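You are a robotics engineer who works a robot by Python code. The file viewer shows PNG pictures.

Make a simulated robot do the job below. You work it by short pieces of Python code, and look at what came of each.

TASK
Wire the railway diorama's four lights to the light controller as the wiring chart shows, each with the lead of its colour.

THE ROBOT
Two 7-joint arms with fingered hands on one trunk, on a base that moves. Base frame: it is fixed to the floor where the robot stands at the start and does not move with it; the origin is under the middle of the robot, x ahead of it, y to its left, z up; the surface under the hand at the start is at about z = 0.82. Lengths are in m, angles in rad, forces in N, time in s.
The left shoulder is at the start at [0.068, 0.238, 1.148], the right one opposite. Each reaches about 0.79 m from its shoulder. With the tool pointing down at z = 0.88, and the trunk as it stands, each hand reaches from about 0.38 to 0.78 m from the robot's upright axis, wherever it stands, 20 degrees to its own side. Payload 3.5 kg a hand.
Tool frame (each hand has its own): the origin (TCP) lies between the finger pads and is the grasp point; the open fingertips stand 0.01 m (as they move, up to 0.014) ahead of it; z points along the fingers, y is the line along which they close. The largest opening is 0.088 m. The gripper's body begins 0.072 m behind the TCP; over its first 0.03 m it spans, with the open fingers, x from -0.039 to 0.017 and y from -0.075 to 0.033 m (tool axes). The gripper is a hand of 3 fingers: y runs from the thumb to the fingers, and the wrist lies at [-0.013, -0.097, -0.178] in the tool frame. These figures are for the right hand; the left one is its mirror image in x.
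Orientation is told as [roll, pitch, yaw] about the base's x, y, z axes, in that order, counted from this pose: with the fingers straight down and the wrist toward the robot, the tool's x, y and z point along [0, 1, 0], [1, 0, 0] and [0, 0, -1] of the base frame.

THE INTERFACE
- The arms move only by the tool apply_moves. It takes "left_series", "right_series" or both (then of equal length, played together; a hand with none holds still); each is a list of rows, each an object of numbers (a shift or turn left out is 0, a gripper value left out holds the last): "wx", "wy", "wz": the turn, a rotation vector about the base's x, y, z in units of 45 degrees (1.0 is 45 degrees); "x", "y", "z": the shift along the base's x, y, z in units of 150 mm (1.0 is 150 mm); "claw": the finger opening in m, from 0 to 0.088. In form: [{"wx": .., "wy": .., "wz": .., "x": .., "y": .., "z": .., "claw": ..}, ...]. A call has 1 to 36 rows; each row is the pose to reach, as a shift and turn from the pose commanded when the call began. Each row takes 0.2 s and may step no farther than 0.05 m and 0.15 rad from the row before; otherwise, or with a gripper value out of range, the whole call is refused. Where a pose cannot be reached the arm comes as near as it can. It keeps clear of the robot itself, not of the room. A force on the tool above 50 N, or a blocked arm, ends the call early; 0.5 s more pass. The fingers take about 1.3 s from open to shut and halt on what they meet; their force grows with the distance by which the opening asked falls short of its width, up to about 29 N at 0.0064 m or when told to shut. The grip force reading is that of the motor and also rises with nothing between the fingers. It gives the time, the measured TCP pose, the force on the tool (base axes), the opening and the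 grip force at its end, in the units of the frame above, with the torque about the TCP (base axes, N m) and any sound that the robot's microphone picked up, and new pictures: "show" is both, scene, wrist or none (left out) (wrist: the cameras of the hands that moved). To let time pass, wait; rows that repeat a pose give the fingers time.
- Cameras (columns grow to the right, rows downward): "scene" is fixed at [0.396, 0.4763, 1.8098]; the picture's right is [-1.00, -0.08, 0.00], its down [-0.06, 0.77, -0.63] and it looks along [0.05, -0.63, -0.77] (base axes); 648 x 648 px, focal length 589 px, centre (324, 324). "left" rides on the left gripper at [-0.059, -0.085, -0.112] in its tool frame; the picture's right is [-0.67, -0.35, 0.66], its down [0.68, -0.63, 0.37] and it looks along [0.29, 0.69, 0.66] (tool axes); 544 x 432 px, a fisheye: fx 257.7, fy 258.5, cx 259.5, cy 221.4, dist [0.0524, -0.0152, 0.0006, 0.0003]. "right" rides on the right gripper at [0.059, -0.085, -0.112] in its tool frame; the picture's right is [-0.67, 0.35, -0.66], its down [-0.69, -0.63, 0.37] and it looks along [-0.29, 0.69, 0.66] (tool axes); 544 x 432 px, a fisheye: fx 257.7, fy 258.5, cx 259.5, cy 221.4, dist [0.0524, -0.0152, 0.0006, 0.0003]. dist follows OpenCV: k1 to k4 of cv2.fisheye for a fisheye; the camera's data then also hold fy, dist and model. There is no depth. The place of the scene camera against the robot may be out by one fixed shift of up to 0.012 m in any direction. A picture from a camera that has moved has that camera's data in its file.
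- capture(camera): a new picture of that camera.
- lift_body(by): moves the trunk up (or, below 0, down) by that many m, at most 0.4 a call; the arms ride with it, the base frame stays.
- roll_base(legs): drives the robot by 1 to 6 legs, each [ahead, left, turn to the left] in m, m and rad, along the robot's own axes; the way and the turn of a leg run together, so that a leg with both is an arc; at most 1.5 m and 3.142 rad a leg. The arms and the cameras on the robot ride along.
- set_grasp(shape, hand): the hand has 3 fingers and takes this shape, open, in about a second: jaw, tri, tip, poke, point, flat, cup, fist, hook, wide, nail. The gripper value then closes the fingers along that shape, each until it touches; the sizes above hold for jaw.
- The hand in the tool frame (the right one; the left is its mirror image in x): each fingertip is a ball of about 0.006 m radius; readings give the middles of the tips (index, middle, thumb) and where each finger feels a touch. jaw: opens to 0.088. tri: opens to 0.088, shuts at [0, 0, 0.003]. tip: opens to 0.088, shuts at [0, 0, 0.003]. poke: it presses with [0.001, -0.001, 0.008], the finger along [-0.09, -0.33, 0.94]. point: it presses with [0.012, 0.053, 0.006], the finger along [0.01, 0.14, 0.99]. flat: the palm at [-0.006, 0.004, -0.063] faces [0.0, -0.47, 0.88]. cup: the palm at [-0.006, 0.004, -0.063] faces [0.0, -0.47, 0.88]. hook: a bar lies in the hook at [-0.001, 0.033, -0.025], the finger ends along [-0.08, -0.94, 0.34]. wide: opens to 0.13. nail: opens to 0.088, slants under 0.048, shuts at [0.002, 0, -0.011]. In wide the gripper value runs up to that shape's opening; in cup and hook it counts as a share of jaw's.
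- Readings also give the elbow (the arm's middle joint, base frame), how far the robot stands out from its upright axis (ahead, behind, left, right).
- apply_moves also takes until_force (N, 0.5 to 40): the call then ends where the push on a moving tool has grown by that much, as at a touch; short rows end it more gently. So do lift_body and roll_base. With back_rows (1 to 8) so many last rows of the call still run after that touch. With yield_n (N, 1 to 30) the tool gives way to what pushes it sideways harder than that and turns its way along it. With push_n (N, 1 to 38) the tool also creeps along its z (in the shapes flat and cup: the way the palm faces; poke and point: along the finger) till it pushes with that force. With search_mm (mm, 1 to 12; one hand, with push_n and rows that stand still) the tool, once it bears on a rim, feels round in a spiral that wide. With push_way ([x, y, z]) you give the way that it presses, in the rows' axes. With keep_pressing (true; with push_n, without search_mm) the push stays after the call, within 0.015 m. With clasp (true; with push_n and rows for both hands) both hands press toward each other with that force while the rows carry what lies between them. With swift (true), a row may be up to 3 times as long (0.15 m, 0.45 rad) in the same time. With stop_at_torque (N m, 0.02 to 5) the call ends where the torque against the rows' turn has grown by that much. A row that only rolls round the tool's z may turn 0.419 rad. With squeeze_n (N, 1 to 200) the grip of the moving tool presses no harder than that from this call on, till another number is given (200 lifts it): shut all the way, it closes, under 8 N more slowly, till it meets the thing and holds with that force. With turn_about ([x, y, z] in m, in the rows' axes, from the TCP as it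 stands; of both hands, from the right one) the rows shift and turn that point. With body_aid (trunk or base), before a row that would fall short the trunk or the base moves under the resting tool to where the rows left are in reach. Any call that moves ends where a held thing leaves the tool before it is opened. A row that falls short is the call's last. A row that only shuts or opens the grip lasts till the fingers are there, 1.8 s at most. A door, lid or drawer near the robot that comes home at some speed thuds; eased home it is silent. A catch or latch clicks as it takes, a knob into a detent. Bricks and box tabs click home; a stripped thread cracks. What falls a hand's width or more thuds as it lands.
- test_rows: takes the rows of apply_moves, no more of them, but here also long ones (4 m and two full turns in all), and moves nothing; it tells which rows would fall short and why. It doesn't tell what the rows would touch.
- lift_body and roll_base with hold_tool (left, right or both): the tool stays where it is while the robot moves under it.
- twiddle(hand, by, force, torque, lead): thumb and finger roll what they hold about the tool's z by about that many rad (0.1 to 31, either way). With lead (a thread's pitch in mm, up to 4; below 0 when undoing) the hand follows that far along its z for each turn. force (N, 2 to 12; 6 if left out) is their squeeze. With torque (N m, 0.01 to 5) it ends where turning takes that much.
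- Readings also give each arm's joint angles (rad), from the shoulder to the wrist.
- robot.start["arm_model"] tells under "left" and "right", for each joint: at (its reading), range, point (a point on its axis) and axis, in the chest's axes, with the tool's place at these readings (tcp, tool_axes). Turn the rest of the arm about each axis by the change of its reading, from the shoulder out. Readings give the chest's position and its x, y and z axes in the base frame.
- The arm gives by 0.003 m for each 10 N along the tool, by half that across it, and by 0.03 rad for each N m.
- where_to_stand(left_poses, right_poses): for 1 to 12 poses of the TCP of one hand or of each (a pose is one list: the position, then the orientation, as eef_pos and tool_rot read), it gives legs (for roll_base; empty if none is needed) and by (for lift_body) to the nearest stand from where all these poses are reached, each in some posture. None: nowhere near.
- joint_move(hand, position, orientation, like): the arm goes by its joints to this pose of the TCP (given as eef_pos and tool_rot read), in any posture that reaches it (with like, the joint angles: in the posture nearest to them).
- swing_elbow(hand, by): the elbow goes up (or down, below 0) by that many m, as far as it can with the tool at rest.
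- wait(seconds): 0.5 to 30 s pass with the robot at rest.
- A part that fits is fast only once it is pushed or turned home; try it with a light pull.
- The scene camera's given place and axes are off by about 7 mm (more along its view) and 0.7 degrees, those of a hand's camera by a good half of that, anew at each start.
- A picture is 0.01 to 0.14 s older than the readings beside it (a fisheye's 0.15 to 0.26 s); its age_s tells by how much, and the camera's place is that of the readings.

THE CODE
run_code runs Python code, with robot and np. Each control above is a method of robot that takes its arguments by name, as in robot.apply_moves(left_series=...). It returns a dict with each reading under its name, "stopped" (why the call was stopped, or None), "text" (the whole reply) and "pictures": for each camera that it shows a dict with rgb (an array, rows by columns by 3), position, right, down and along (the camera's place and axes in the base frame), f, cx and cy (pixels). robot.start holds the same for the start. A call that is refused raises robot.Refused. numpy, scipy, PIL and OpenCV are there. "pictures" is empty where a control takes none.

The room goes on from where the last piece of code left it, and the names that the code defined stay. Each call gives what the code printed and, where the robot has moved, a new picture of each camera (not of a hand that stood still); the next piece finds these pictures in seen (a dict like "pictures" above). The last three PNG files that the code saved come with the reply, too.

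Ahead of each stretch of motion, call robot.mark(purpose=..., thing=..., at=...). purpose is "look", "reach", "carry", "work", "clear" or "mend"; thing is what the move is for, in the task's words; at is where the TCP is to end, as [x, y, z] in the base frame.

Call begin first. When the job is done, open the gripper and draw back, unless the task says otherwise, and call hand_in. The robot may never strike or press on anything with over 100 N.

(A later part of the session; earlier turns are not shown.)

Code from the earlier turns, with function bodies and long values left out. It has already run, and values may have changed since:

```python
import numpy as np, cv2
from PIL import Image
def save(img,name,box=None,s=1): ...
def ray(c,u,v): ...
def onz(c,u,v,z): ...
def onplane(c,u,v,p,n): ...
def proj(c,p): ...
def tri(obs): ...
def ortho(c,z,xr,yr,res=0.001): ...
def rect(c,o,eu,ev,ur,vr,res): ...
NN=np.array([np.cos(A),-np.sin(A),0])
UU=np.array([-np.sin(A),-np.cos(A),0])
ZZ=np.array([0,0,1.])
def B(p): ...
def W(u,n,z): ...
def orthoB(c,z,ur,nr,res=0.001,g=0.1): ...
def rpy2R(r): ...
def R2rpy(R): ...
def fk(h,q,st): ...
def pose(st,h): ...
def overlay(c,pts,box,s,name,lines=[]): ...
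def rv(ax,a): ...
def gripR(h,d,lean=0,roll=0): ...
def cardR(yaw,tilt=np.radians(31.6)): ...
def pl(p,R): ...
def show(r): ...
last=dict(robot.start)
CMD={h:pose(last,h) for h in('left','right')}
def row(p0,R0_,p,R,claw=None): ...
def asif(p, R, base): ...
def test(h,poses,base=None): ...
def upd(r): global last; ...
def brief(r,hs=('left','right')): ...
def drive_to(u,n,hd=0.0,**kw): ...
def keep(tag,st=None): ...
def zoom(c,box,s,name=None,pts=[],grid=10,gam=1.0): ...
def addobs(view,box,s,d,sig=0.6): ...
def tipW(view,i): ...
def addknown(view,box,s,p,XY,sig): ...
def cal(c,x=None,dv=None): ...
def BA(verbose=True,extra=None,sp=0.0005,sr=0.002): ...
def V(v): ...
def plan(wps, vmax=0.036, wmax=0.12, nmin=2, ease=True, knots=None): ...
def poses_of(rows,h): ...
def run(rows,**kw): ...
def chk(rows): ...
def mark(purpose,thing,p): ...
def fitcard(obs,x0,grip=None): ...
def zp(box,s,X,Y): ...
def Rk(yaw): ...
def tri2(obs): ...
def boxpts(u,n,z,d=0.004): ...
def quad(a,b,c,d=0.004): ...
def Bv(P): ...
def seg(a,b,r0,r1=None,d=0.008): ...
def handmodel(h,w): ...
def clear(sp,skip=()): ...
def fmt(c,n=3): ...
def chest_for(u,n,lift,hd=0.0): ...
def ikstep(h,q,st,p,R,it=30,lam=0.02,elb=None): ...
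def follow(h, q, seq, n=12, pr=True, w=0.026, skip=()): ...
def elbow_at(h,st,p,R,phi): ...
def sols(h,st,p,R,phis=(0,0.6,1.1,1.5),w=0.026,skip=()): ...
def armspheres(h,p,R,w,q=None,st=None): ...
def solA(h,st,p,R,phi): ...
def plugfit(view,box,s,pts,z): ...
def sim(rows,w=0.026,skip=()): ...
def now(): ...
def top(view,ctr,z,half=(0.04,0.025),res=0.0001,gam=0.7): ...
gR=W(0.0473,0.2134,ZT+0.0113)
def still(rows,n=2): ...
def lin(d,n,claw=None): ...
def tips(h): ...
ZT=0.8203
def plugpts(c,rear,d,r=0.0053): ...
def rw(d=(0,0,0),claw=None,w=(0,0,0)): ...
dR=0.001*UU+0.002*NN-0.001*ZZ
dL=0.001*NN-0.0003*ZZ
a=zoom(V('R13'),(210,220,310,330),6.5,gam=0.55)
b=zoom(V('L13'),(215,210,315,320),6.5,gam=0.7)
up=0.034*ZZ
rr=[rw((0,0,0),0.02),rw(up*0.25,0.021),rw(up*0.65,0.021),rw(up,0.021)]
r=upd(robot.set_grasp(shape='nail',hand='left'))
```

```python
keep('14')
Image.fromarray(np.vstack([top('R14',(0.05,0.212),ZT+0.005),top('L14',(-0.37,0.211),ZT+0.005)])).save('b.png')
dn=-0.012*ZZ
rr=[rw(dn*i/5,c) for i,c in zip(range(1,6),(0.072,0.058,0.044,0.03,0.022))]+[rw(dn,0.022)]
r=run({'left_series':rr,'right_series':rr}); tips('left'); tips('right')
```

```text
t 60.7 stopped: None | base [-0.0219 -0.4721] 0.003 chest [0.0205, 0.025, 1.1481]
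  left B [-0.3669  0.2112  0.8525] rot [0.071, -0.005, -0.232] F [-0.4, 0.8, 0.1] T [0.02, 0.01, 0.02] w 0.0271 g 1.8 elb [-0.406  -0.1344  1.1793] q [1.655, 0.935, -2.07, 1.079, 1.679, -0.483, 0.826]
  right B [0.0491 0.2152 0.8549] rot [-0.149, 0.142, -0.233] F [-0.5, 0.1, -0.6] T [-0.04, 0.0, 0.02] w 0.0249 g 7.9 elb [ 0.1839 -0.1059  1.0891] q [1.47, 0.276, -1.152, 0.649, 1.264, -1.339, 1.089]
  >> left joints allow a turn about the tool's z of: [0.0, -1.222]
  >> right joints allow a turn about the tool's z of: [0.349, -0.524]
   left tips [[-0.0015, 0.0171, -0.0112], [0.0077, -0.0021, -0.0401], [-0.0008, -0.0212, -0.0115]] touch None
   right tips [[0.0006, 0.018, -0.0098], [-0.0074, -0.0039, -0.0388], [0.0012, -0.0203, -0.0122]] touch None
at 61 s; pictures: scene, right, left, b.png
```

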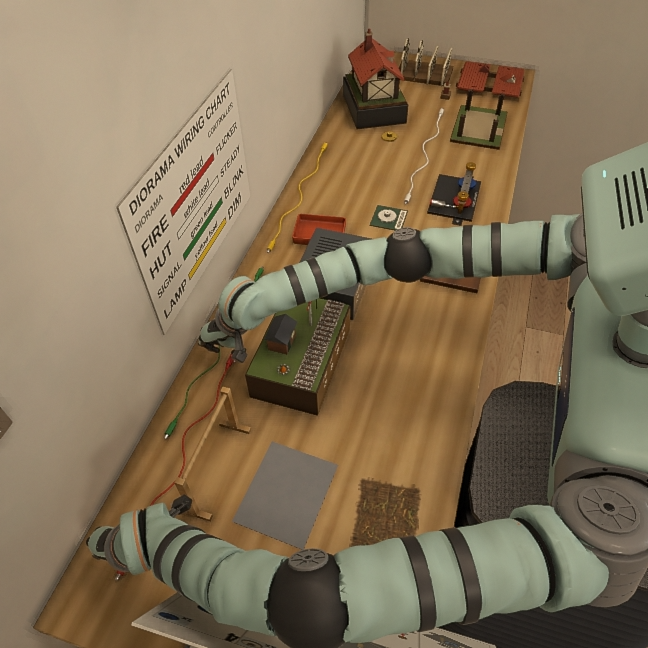

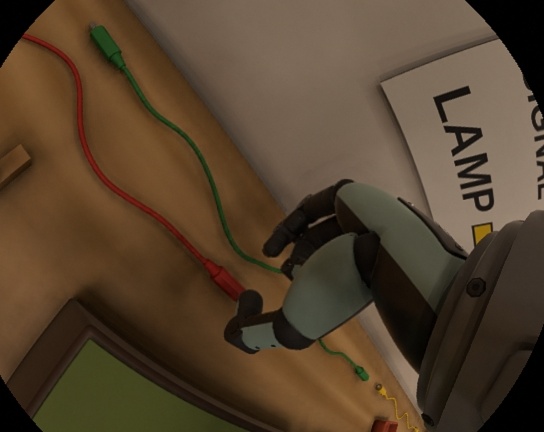

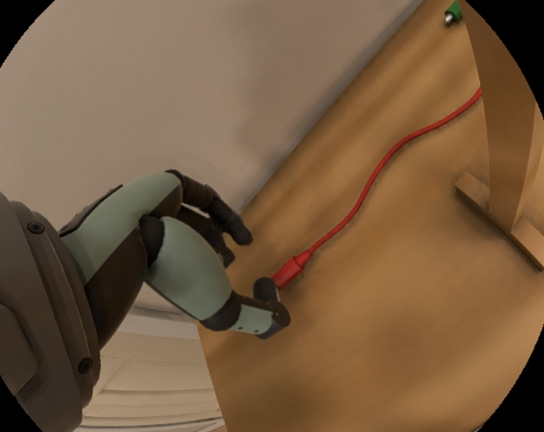

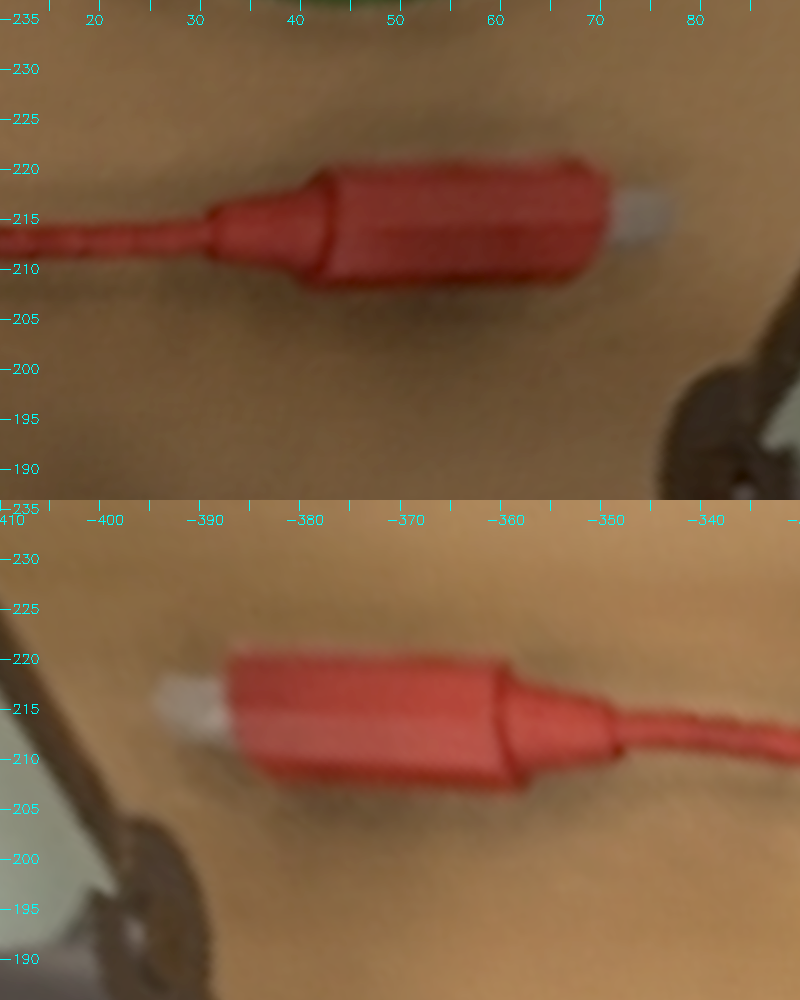

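```python
keep('15')
Image.fromarray(np.vstack([top('R15',(0.05,0.212),ZT+0.005),top('L15',(-0.37,0.211),ZT+0.005)])).save('b.png')
a=zoom(V('R15'),(200,190,330,360),5,gam=0.55,pts=[tipW('R15',i) for i in range(3)]); b=zoom(V('L15'),(190,180,320,350),5,gam=0.7,pts=[tipW('L15',i) for i in range(3)]); Image.fromarray(np.hstack([a,b])).save('a.png')
PIN=np.array([0,-0.001,-0.011])
def tcp_for(pt,R,pin=PIN): return np.array(pt)-R@pin
for h,pt,d,opts in(('right',W(0.050,0.2145,ZT+0.0075),UU,[(0.15,0.14),(0.15,0.2),(0.25,0.14),(0.25,0.18)]),('left',W(-0.367,0.2135,ZT+0.006),-UU,[(0.075,0),(0.13,0),(0.15,-0.05)])):
    for lean,roll in opts:
        R=gripR(h,d,lean,roll); p=tcp_for(pt,R); q,ep,er,el=ikstep(h,last[h+'_joint angles'],last,p,R)
        print(h,lean,roll,B(p),np.round(q,2),'%.4f'%ep,fmt(clear(armspheres(h,p,R,0.022,q,last))),test(h,[(p,R)])['text'].split('\n')[0])
```

```text
right 0.15 0.14 [0.0516 0.214  0.8169] [ 1.44  0.19 -1.17  0.46  1.23 -1.19  0.98] 0.0000 l6/hut 10 flange/dio 11 fore/signal 12 every row is in reach
right 0.15 0.2 [0.0516 0.2133 0.8169] [ 1.52  0.03 -1.14  0.1   1.33 -1.12  0.73] 0.0038 flange/dio 17 l6/hut 19 fore/hut 23 right hand would fall short: row 1 (row 1: the arm is stretched; short by 0.004 m and 0.0 rad; the last pose is in reach with the trunk moved by -0.1 m; with body_aid the robot looks for a place from which the rows are in reach)
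right 0.25 0.14 [0.0527 0.214  0.8171] [ 1.5   0.04 -1.19  0.2   1.21 -1.15  0.86] 0.0000 flange/dio 10 l6/hut 11 wrist/hut 18 every row is in reach
right 0.25 0.18 [0.0527 0.2136 0.8171] [ 1.51  0.02 -1.2   0.14  1.27 -1.17  0.8 ] 0.0058 flange/dio 14 l6/hut 17 cam/rack 19 right hand would fall short: row 1 (row 1: the arm is stretched; short by 0.008 m and 0.017 rad; the last pose is in reach with the trunk moved by -0.1 m; with body_aid the robot looks for a place from which the rows are in reach)
left 0.075 0 [-0.3678  0.2145  0.8153] [ 1.55  0.85 -2.03  0.94  1.73 -0.45  0.73] 0.0000 fore/card 16 cam/rack 18 wrist/card 29 every row is in reach
left 0.13 0 [-0.3684  0.2145  0.8154] [ 1.58  0.83 -2.09  0.95  1.64 -0.46  0.84] 0.0000 cam/rack 13 fore/card 24 wrist/card 33 every row is in reach
left 0.15 -0.05 [-0.3686  0.215   0.8155] [ 1.62  0.83 -2.18  1.01  1.42 -0.4   1.08] 0.0000 cam/rack 14 wrist/card 24 fore/card 24 every row is in reach
at 61 s; pictures: scene, b.png, a.png
```

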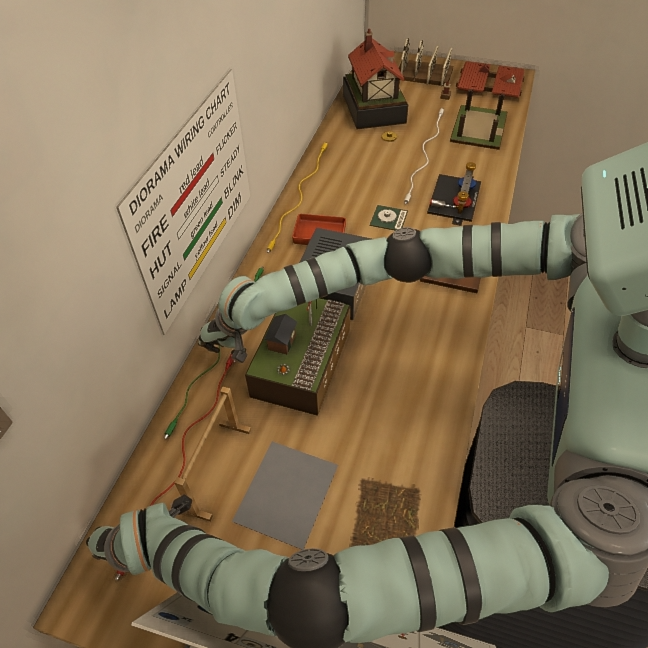

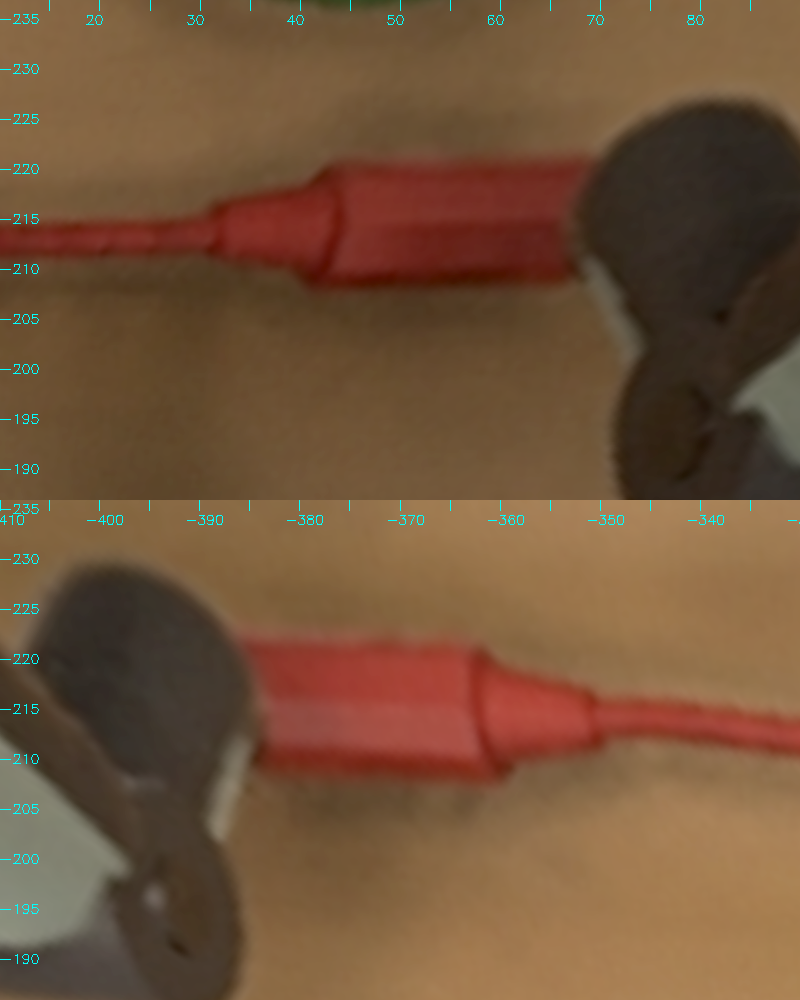

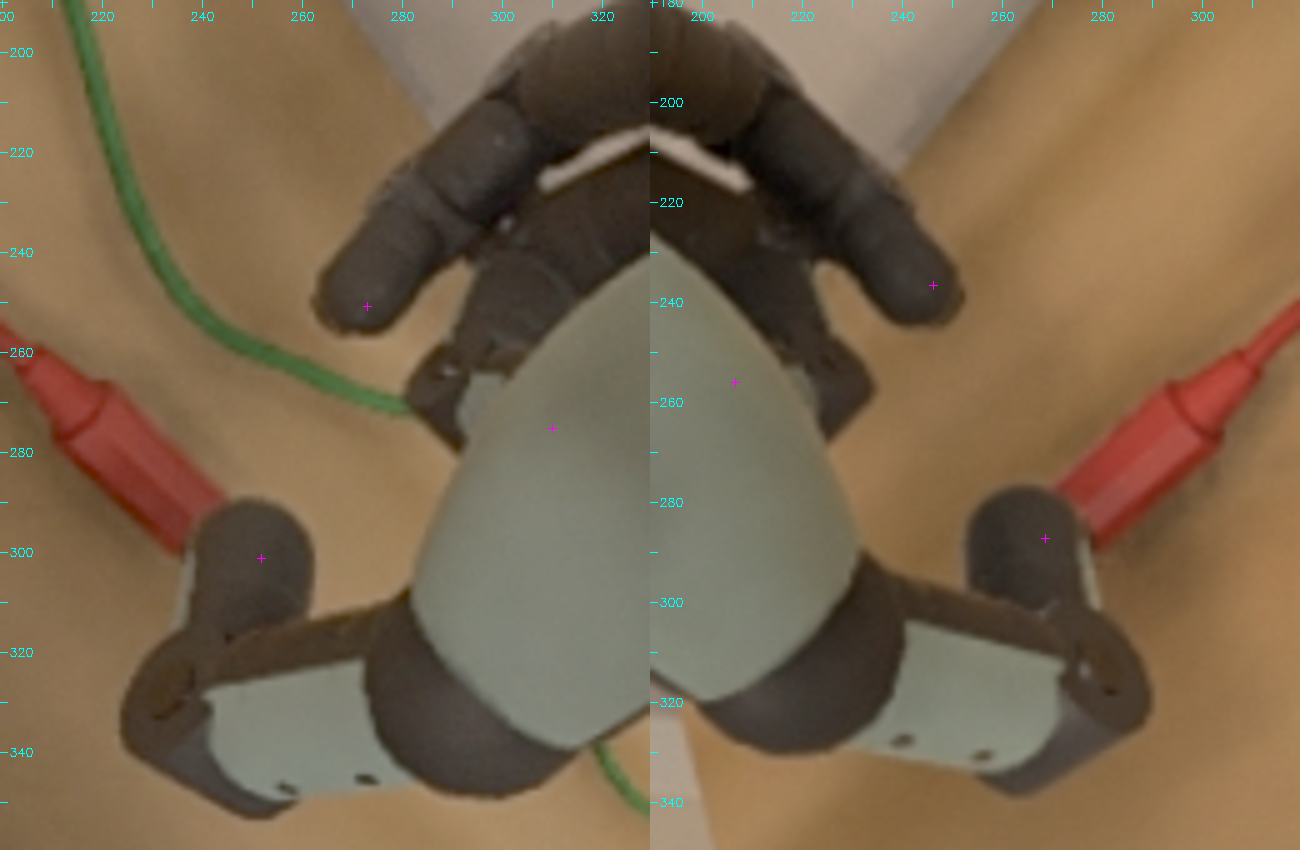

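```python
PINS={'right':np.array([0.001,-0.0012,-0.011]),'left':np.array([-0.001,-0.002,-0.0113])}
RR=gripR('right',UU+0.03*NN,0.15,0.15); RL=gripR('left',-UU+0.04*NN,0.11,0)
gR=tcp_for(W(0.050,0.2147,ZT+0.0085),RR,PINS['right']); gL=tcp_for(W(-0.369,0.215,ZT+0.006),RL,PINS['left'])
rows=plan({'left':[(gL+0.005*ZZ,RL,None)],'right':[(gR+0.005*ZZ,RR,None)]},vmax=0.012)
sim(rows); mark('reach','red lead',gR); r=run(rows); now()
r=run({'left_series':lin(-0.009*ZZ,7),'right_series':lin(-0.009*ZZ,7)},until_force=2.5); tips('left'); tips('right')
```

```text
left q [ 1.55  0.85 -2.02  0.93  1.74 -0.46  0.67] err 0.0000 elb [-0.396 -0.126  1.144] path fore/card 17 end fore/card 17 cam/rack 21 wrist/card 32
right q [ 1.45  0.2  -1.16  0.48  1.25 -1.21  0.94] err 0.0000 elb [ 0.163 -0.108  1.076] path l6/hut 15 end l6/hut 15 fore/signal 16 wrist/hut 16
t 62.5 stopped: None | base [-0.0219 -0.4722] 0.003 chest [0.0206, 0.025, 1.1481]
  left B [-0.3721  0.2181  0.8192] rot [0.116, 0.006, -0.273] F [0.0, 0.8, 0.4] T [0.0, -0.02, 0.02] w 0.0216 g 0.1 elb [-0.3971 -0.1298  1.1479] q [1.553, 0.862, -2.012, 0.937, 1.726, -0.475, 0.672]
  right B [0.0515 0.2131 0.8214] rot [-0.155, 0.146, -0.199] F [-0.1, 0.8, 1.1] T [0.01, -0.01, 0.01] w 0.022 g 0.0 elb [ 0.1751 -0.1089  1.0769] q [1.435, 0.229, -1.161, 0.552, 1.229, -1.232, 0.988]
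  >> left joints allow a turn about the tool's z of: [0.0, 0.0]
  >> right joints allow a turn about the tool's z of: [0.175, -0.349]
left fore/card 17 cam/rack 20 wrist/card 33
right fore/signal 12 l6/hut 13 wrist/hut 14
t 64.0 stopped: stopped in row 5 (left hand): the force on the tool changed by as much as was asked; the commanded pose now lies on the row's line, as far along as the tool got | base [-0.0219 -0.4721] 0.003 chest [0.0203, 0.0249, 1.1481]
  left B [-0.3735  0.2175  0.8159] rot [0.116, 0.006, -0.273] F [0.0, 0.2, 0.3] T [-0.01, 0.0, 0.01] w 0.0223 g 0.0 elb [-0.399  -0.1286  1.1448] q [1.546, 0.859, -2.009, 0.93, 1.724, -0.471, 0.668]
  right B [0.0513 0.2125 0.8193] rot [-0.155, 0.146, -0.199] F [0.0, 0.1, 0.8] T [-0.01, -0.01, 0.01] w 0.022 g 0.1 elb [ 0.1698 -0.111   1.0748] q [1.433, 0.223, -1.161, 0.546, 1.225, -1.227, 0.986]
  >> left joints allow a turn about the tool's z of: [0.0, 0.0]
  >> right joints allow a turn about the tool's z of: [0.175, -0.349]
  >> stopped in row 5 (left hand): the force on the tool changed by as much as was asked; the commanded pose now lies on the row's line, as far along as the tool got
   left tips [[-0.0017, 0.0171, -0.0113], [0.0074, -0.0031, -0.0394], [-0.0022, -0.0187, -0.0111]] touch [[-0.0047, 0.0144, -0.0038], None, None]
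   right tips [[0.0019, 0.0169, -0.0102], [-0.0065, -0.0034, -0.0404], [0.001, -0.0171, -0.0104]] touch None
at 64 s; pictures: scene, right, left
```

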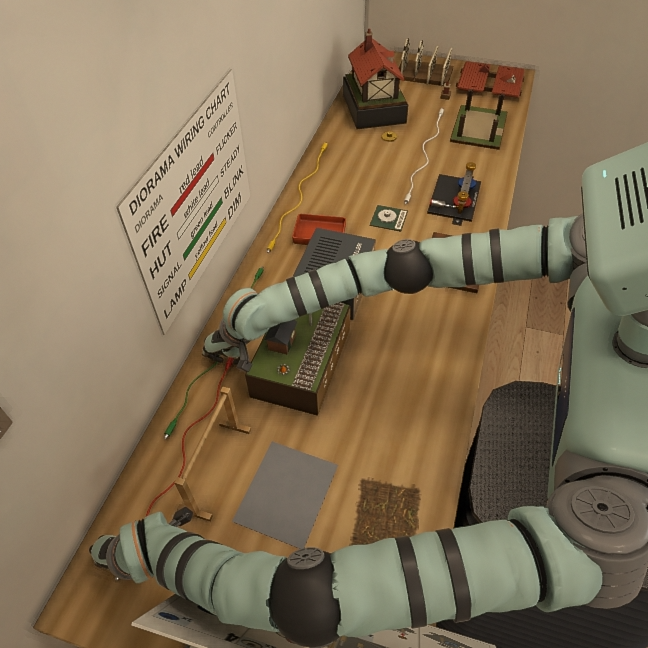

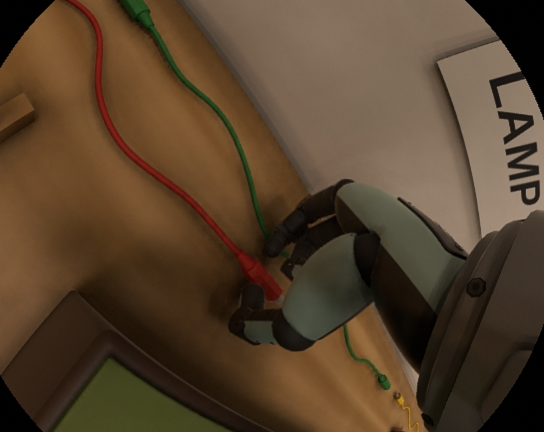

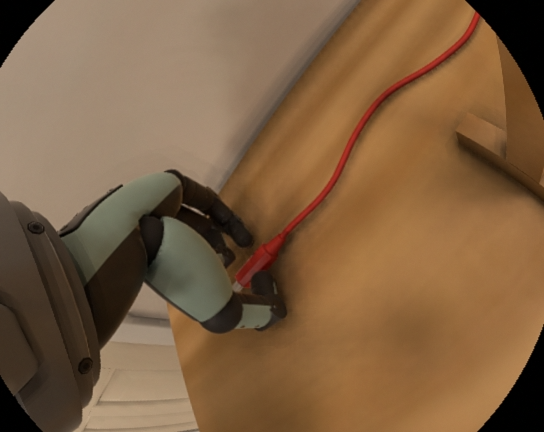

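```python
keep('16')
Image.fromarray(np.vstack([top('R16',(0.05,0.212),ZT+0.005),top('L16',(-0.37,0.211),ZT+0.005)])).save('b.png')
a=zoom(V('R16'),(210,220,320,350),6,gam=0.55,pts=[tipW('R16',i) for i in(0,2)]); b=zoom(V('L16'),(200,210,310,340),6,gam=0.7,pts=[tipW('L16',i) for i in(0,2)]); Image.fromarray(np.hstack([a,b])).save('a.png')
for v in('R16','L16'): print([B(tipW(v,i)) for i in(0,2)])
```

```text
[array([0.0473, 0.2305, 0.8265]), array([0.0492, 0.197 , 0.8318])]
[array([-0.3698,  0.2346,  0.8268]), array([-0.3708,  0.1988,  0.8268])]
at 64 s; pictures: b.png, a.png
```

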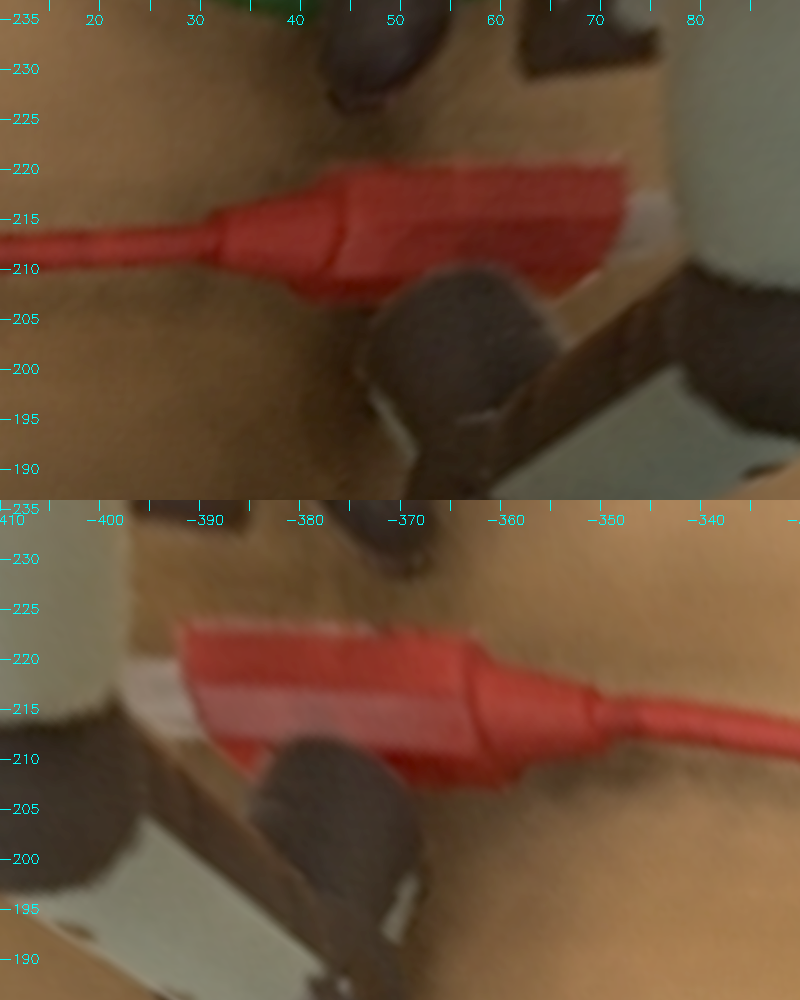

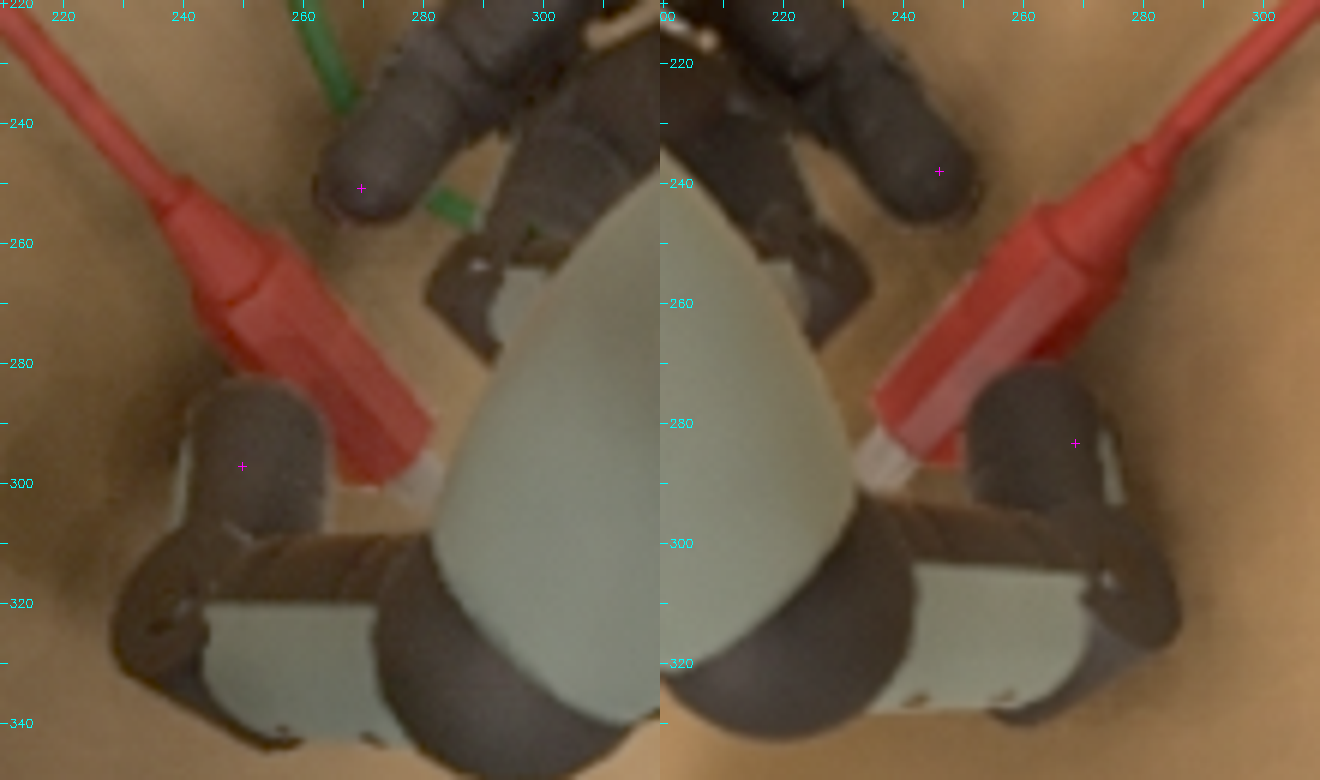

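```python
dR=0.002*UU-0.001*ZZ
r=run({'left_series':[rw(),rw()],'right_series':[rw(dR),rw(dR)]},push_n=3); tips('left'); tips('right')
r=run({'left_series':[rw(claw=0)],'right_series':[rw(claw=0)]},push_n=3,squeeze_n=5); tips('left'); tips('right')
```

```text
t 65.0 stopped: None | base [-0.0219 -0.4721] 0.003 chest [0.0187, 0.0245, 1.149]
  left B [-0.3737  0.2174  0.8157] rot [0.114, 0.004, -0.272] F [1.3, 0.8, 3.2] T [-0.02, -0.02, 0.01] w 0.0226 g 0.0 elb [-0.3945 -0.1258  1.145 ] q [1.545, 0.857, -2.009, 0.927, 1.723, -0.469, 0.67]
  right B [0.0534 0.2131 0.8189] rot [-0.155, 0.145, -0.197] F [0.0, 0.4, 2.2] T [-0.03, -0.05, 0.04] w 0.0218 g 0.0 elb [ 0.1727 -0.1095  1.0731] q [1.428, 0.229, -1.161, 0.553, 1.222, -1.223, 0.986]
  >> left joints allow a turn about the tool's z of: [0.0, 0.0]
  >> right joints allow a turn about the tool's z of: [0.175, -0.349]
   left tips [[-0.0017, 0.0171, -0.0113], [0.0074, -0.0031, -0.0394], [-0.0022, -0.0187, -0.0111]] touch [[-0.005, 0.0134, -0.005], None, None]
   right tips [[0.0021, 0.0175, -0.0116], [-0.0065, -0.0034, -0.0404], [0.001, -0.0171, -0.0104]] touch [[0.0037, 0.021, -0.0052], None, None]
t 66.5 stopped: None | base [-0.0219 -0.4722] 0.003 chest [0.019, 0.0242, 1.1489]
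  left B [-0.3716  0.2172  0.816 ] rot [0.115, 0.008, -0.269] F [1.3, 0.5, 2.0] T [-0.04, -0.04, 0.03] w 0.0087 g 4.8 elb [-0.3945 -0.1258  1.145 ] q [1.545, 0.857, -2.009, 0.929, 1.723, -0.469, 0.67]
  right B [0.0541 0.213  0.8185] rot [-0.155, 0.145, -0.199] F [1.4, -0.1, 1.5] T [0.04, 0.01, -0.01] w 0.0066 g 4.9 elb [ 0.1727 -0.1095  1.0731] q [1.428, 0.229, -1.161, 0.55, 1.222, -1.223, 0.984]
  >> left joints allow a turn about the tool's z of: [0.0, 0.0]
  >> right joints allow a turn about the tool's z of: [0.175, -0.349]
   left tips [[-0.0032, 0.0082, -0.0108], [0.0075, -0.0025, -0.0429], [-0.0019, -0.0116, -0.0108]] touch [[-0.004, 0.0057, -0.0078], None, [-0.0017, -0.0064, -0.0109]]
   right tips [[0.0023, 0.0078, -0.0098], [-0.0072, -0.0027, -0.0436], [0.0016, -0.0119, -0.0116]] touch [[0.0019, 0.0041, -0.0078], None, [0.0014, -0.0079, -0.0089]]
at 66 s; pictures: scene, right, left
```

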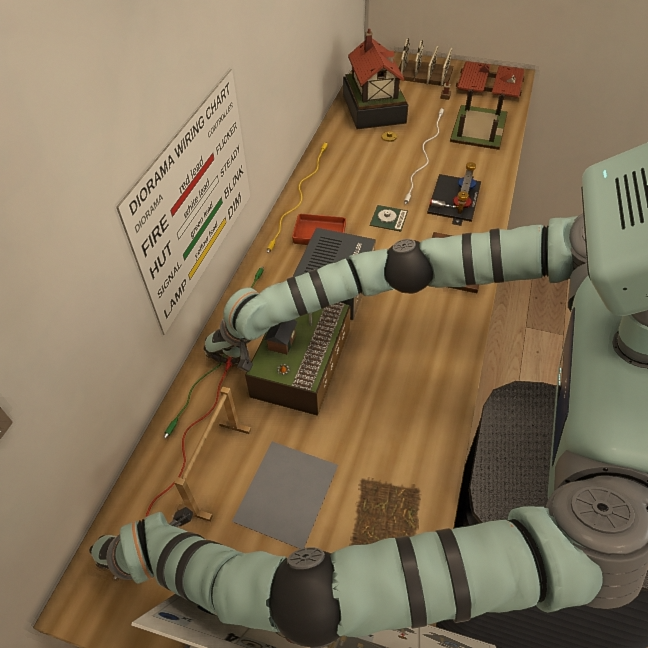

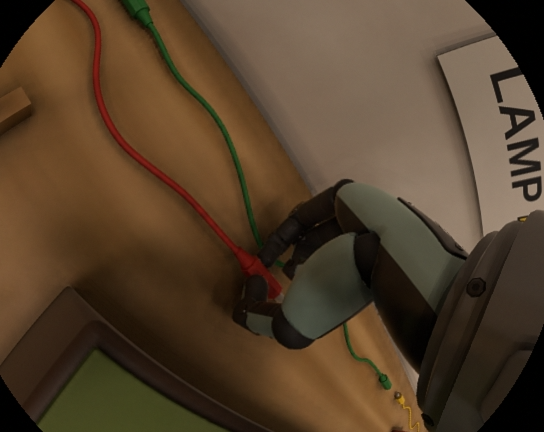

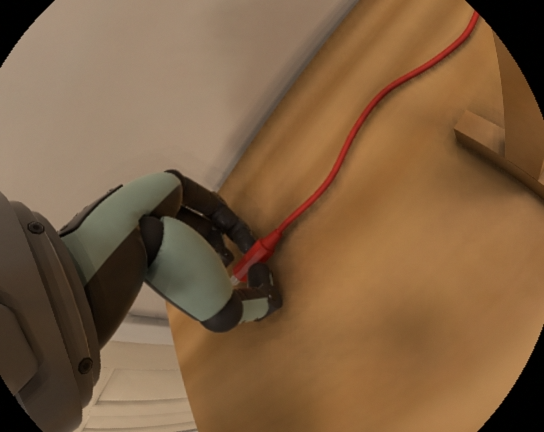

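```python
keep('17')
mark('carry','red lead',W(0.029,-0.03,0.853))
rr=[rw(ZZ*z,0) for z in(0.006,0.014,0.022,0.028,0.028)]
r=run({'left_series':rr,'right_series':rr},squeeze_n=14); tips('left'); tips('right')
```

```text
t 67.9 stopped: None | base [-0.0219 -0.4722] 0.003 chest [0.0196, 0.0234, 1.1493]
  left B [-0.3743  0.2159  0.8425] rot [0.115, 0.008, -0.271] F [0.9, 0.2, 0.2] T [0.02, -0.01, 0.01] w 0.0066 g 14.8 elb [-0.4012 -0.1314  1.167 ] q [1.599, 0.909, -2.002, 0.998, 1.719, -0.518, 0.695]
  right B [0.0534 0.2125 0.8457] rot [-0.155, 0.146, -0.199] F [-0.4, 0.4, 0.0] T [-0.04, 0.0, 0.02] w 0.0047 g 14.2 elb [ 0.1907 -0.1063  1.083 ] q [1.443, 0.29, -1.136, 0.672, 1.244, -1.325, 1.049]
  >> left joints allow a turn about the tool's z of: [0.0, 0.0]
  >> right joints allow a turn about the tool's z of: [0.349, -0.524]
   left tips [[-0.0032, 0.0082, -0.0108], [0.0082, -0.0018, -0.0493], [-0.0012, -0.0109, -0.0124]] touch [[-0.0021, 0.0055, -0.0099], None, [-0.002, -0.0073, -0.0124]]
   right tips [[0.0032, 0.0068, -0.0098], [-0.0066, -0.0021, -0.0487], [0.0016, -0.0119, -0.0116]] touch [[0.0009, 0.0025, -0.0089], None, [0.0013, -0.0083, -0.0077]]
at 68 s; pictures: scene, right, left
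```

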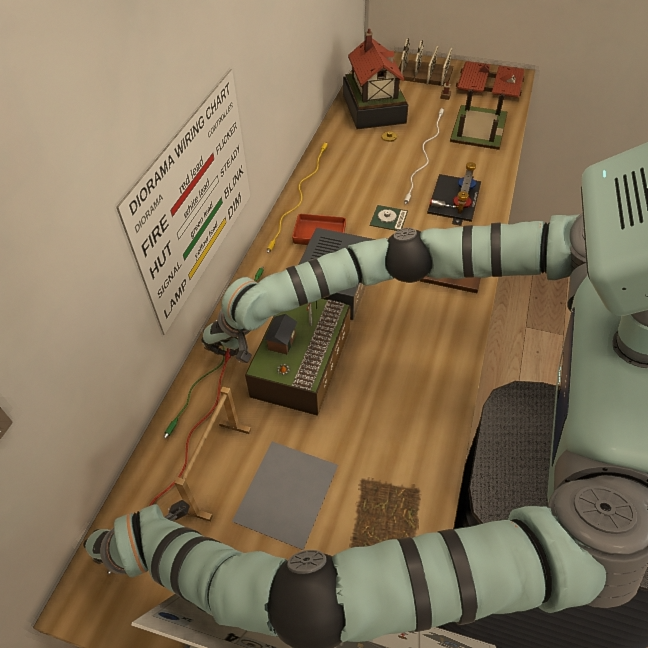

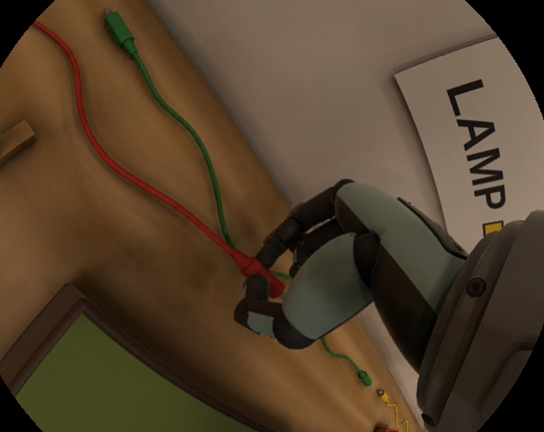

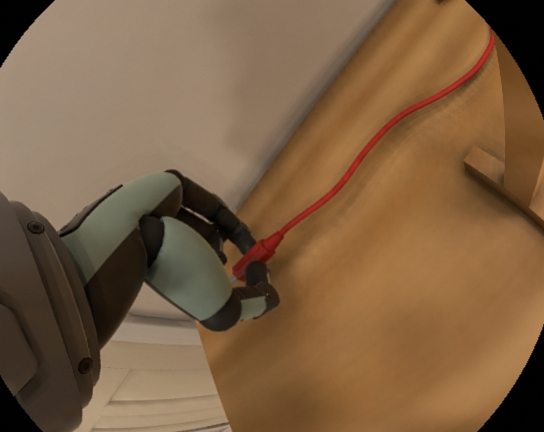

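```python
keep('18')
a=zoom(V('R17'),(215,230,305,330),7,gam=0.55); b=zoom(V('L17'),(210,220,300,320),7,gam=0.7)
c=zoom(V('R18'),(215,230,305,330),7,gam=0.55); d=zoom(V('L18'),(210,220,300,320),7,gam=0.7); Image.fromarray(np.vstack([np.hstack([a,b]),np.hstack([c,d])])).save('a.png')
```

```text
at 68 s; pictures: a.png
```

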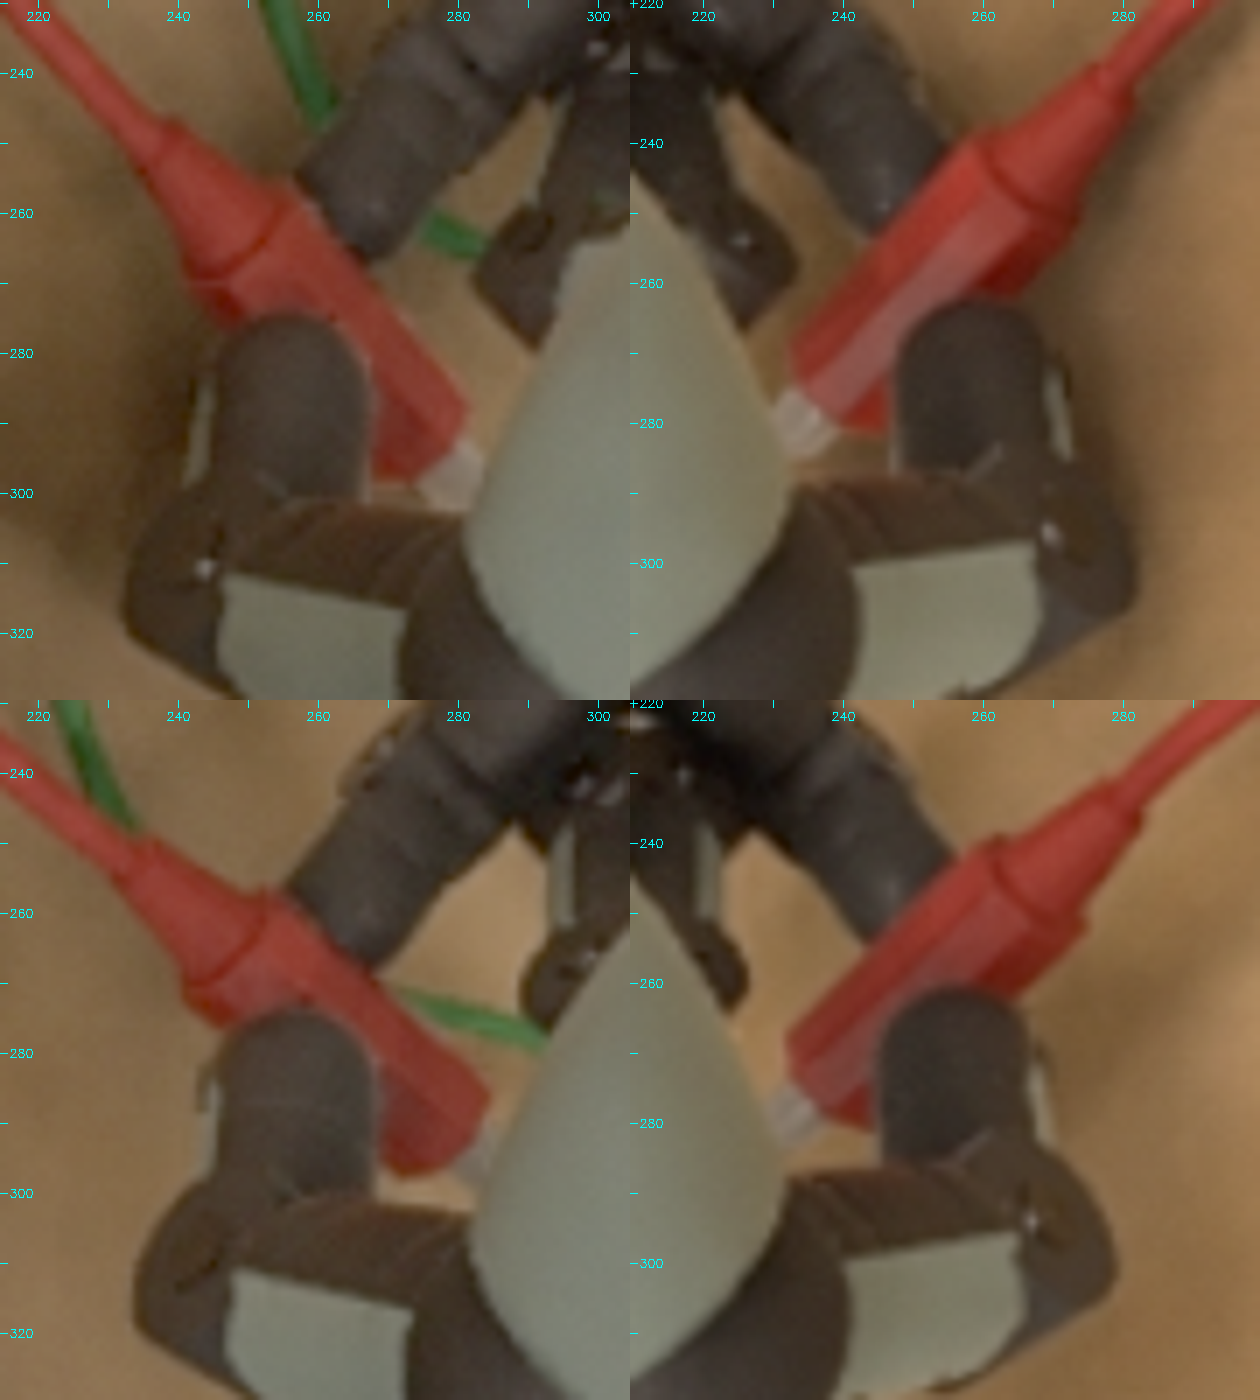

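```python
RL=CMD['left'][1]; RR=CMD['right'][1]
RL2=gripR('left',-UU,0.0,0); RR2=gripR('right',UU,0.0,0.0)
rows=plan({'left':[(W(-0.372,0.213,0.98),RL,None),(W(-0.335,0.17,1.13),RL2,None)],'right':[(W(0.053,0.21,0.98),RR,None),(W(0.06,0.17,1.13),RR2,None)]},vmax=0.03)
sim(rows,0.011)
if chk(rows):
    r=run(rows); tips('left'); tips('right'); now()
```

```text
left q [ 2.14  1.21 -1.92  1.32  2.09 -1.1   0.81] err 0.0000 elb [-0.438 -0.199  1.308] path cam/rack 27 end fing/wall 98 palm/wall 100 upper/card 138
right q [ 1.71  0.67 -0.92  1.26  1.63 -1.88  1.47] err 0.0000 elb [ 0.274 -0.102  1.202] path flange/hut 27 end fing/wall 98 palm/wall 100 flange/wall 144
10 rows: ['every row is in reach']
t 70.9 stopped: None | base [-0.0219 -0.4722] 0.003 chest [0.0202, 0.0228, 1.1463]
  left B [-0.3328  0.1699  1.1307] rot [0.004, 0.0, -0.235] F [0.4, 0.4, 0.6] T [-0.02, -0.01, 0.04] w 0.0058 g 14.1 elb [-0.4405 -0.207   1.3095] q [2.169, 1.222, -1.934, 1.339, 2.089, -1.103, 0.824]
  right B [0.0611 0.1708 1.1307] rot [0.008, 0.004, -0.229] F [0.2, -0.1, -1.0] T [0.0, 0.01, 0.01] w 0.0041 g 13.5 elb [ 0.2804 -0.104   1.204 ] q [1.726, 0.686, -0.932, 1.269, 1.662, -1.876, 1.471]
  >> left joints allow a turn about the tool's z of: [1.222, -1.745]
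  >> right joints allow a turn about the tool's z of: [1.222, -1.396]
   left tips [[-0.0032, 0.0082, -0.0108], [0.0082, -0.0018, -0.0493], [-0.0022, -0.0115, -0.0119]] touch [[-0.0025, 0.0036, -0.0092], None, [-0.0031, -0.0066, -0.0111]]
   right tips [[0.0032, 0.0068, -0.0098], [-0.0066, -0.0021, -0.0487], [0.002, -0.0116, -0.0109]] touch [[0.0025, 0.0034, -0.0092], None, [0.0008, -0.008, -0.0079]]
left fing/wall 98 palm/wall 100 upper/card 135
right fing/wall 97 palm/wall 99 flange/wall 142
at 71 s; pictures: scene, right, left
```

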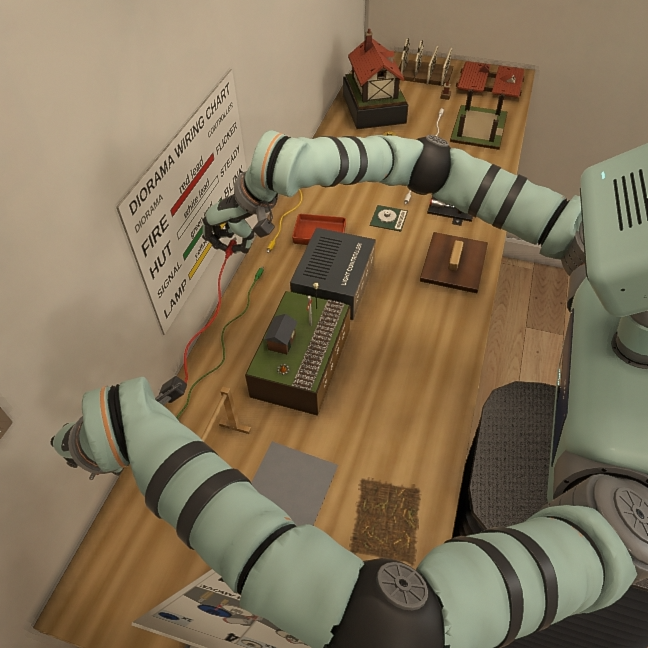

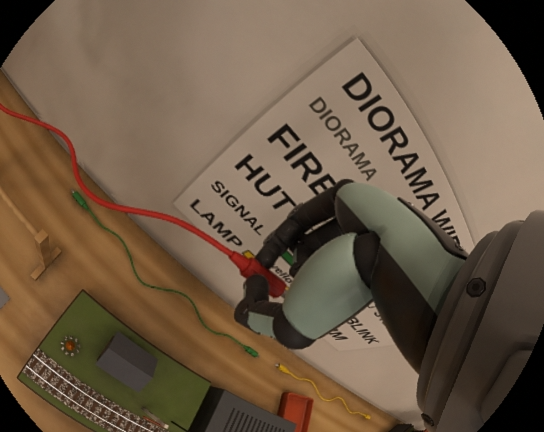

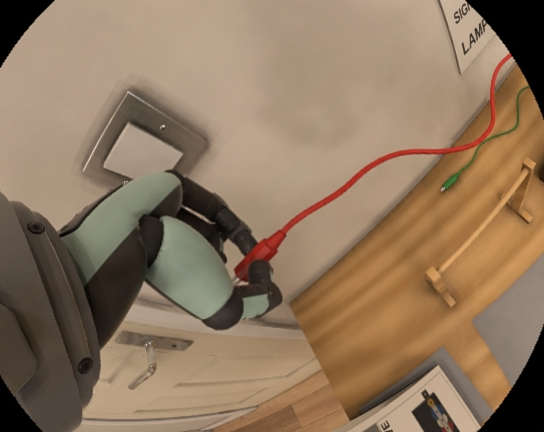

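```python
keep('19')
r=drive_to(0.10,-0.471); brief(r)
def turnR(h,f,lean=0.0):  # f=0 as picked, f=1 facing the sockets
    a=f*np.pi/2; d=(UU if h=='right' else -UU)*np.cos(a)+NN*np.sin(a); return gripR(h,d,lean,0)
wpL=[(W(-0.12,0.02,1.13),turnR('left',0.25),None),(W(-0.02,-0.085,1.06),turnR('left',0.75),None),(W(0.029,-0.075,0.885),turnR('left',1),None)]
wpR=[(W(0.26,0.02,1.13),turnR('right',0.25),None),(W(0.30,-0.085,1.06),turnR('right',0.75),None),(W(0.291,-0.075,0.885),turnR('right',1),None)]
rows=plan({'left':wpL,'right':wpR},vmax=0.03,wmax=0.1); sim(rows,0.011); chk(rows)
for h in('left','right'): follow(h,last[h+'_joint angles'],[(*CMD[h],last)]+[(p,R,last) for p,R in poses_of(rows,h)[3::4]],n=4)
```

```text
t 72.6 stopped: None | base [ 0.0964 -0.4696] -0.003 chest [-0.0067, -0.097, 1.1456]
  left B [-0.2062  0.1716  1.1319] rot [-0.002, -0.004, -0.239] F [0.5, 0.4, 0.1] T [0.05, -0.01, 0.0] w 0.0066 g 13.6 elb [-0.3155 -0.2006  1.3089] q [2.166, 1.225, -1.93, 1.339, 2.093, -1.1, 0.82]
  right B [0.1882 0.1694 1.1302] rot [0.011, 0.006, -0.233] F [-0.3, 0.9, -0.2] T [0.03, -0.02, 0.02] w 0.0041 g 14.5 elb [ 0.4037 -0.1047  1.2054] q [1.724, 0.686, -0.932, 1.271, 1.662, -1.876, 1.471]
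left q [ 1.68  1.06 -1.79  2.06  1.95 -0.54 -0.32] err 0.0000 elb [-0.306 -0.147  1.199] path fing/dio 62 end fing/dio 62 palm/dio 69 flange/dio 84
right q [ 0.56  0.97 -0.37  2.04  2.07 -1.67 -0.25] err 0.0000 elb [ 0.567 -0.276  0.992] path fing/ctl 63 end fing/ctl 63 palm/ctl 72 flange/ctl 86
20 rows: ['every row is in reach']
  left [-0.153  0.072  1.131] q [ 2.3   1.44 -1.93  1.83  2.01 -1.09  0.92] err 0.000 0.000 elb [-0.35 -0.25  1.32] | path fing/wall 120 | end fing/rack 180 fing/wall 194 palm/wall 198
  left [-0.092 -0.018  1.123] q [ 2.33  1.55 -1.86  2.14  2.07 -1.04  0.75] err 0.000 0.000 elb [-0.37 -0.28  1.31] | path fing/rack 184 | end upper/card 187 fore/card 190 fing/rack 208
  left [-0.035 -0.081  1.081] q [ 2.21  1.51 -1.79  2.31  2.14 -0.85  0.34] err 0.000 0.000 elb [-0.37 -0.26  1.3 ] | path upper/card 180 | end upper/card 180 fing/dio 182 fore/card 183
  left [ 0.004 -0.081  0.997] q [ 1.94  1.29 -1.76  2.23  2.1  -0.67 -0.06] err 0.000 0.000 elb [-0.34 -0.2   1.27] | path fing/dio 111 | end fing/dio 111 fing/signal 143 fing/hut 150
  left [ 0.029 -0.075  0.885] q [ 1.68  1.06 -1.78  2.06  1.95 -0.54 -0.32] err 0.000 0.000 elb [-0.31 -0.15  1.2 ] | path fing/dio 62 | end fing/dio 62 palm/dio 69 flange/dio 84
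  right [0.237 0.071 1.13 ] q [ 1.57  1.02 -0.82  1.81  1.86 -1.89  1.47] err 0.000 0.000 elb [ 0.5  -0.15  1.19] | path fing/wall 122 | end fing/lamp 152 fing/signal 165 fing/wall 195
  right [ 0.274 -0.017  1.124] q [ 1.34  1.27 -0.58  2.11  2.06 -1.74  1.12] err 0.000 0.000 elb [ 0.57 -0.21  1.18] | path fing/lamp 152 | end fing/lamp 171 fing/signal 190 fing/ctl 216
  right [ 0.298 -0.079  1.081] q [ 0.94  1.37 -0.28  2.24  2.26 -1.59  0.52] err 0.000 0.000 elb [ 0.61 -0.26  1.14] | path fing/lamp 171 | end fing/ctl 185 fing/lamp 185 fing/dio 199
  right [ 0.299 -0.084  0.997] q [ 0.71  1.2  -0.28  2.19  2.24 -1.63  0.09] err 0.000 0.000 elb [ 0.6  -0.27  1.07] | path fing/ctl 116 | end fing/ctl 116 fing/dio 137 upper/gearbox 144
  right [ 0.291 -0.075  0.885] q [ 0.56  0.98 -0.38  2.04  2.07 -1.66 -0.25] err 0.000 0.000 elb [ 0.57 -0.28  0.99] | path fing/ctl 63 | end fing/ctl 63 palm/ctl 72 flange/ctl 86
at 73 s; pictures: scene, right, left
```

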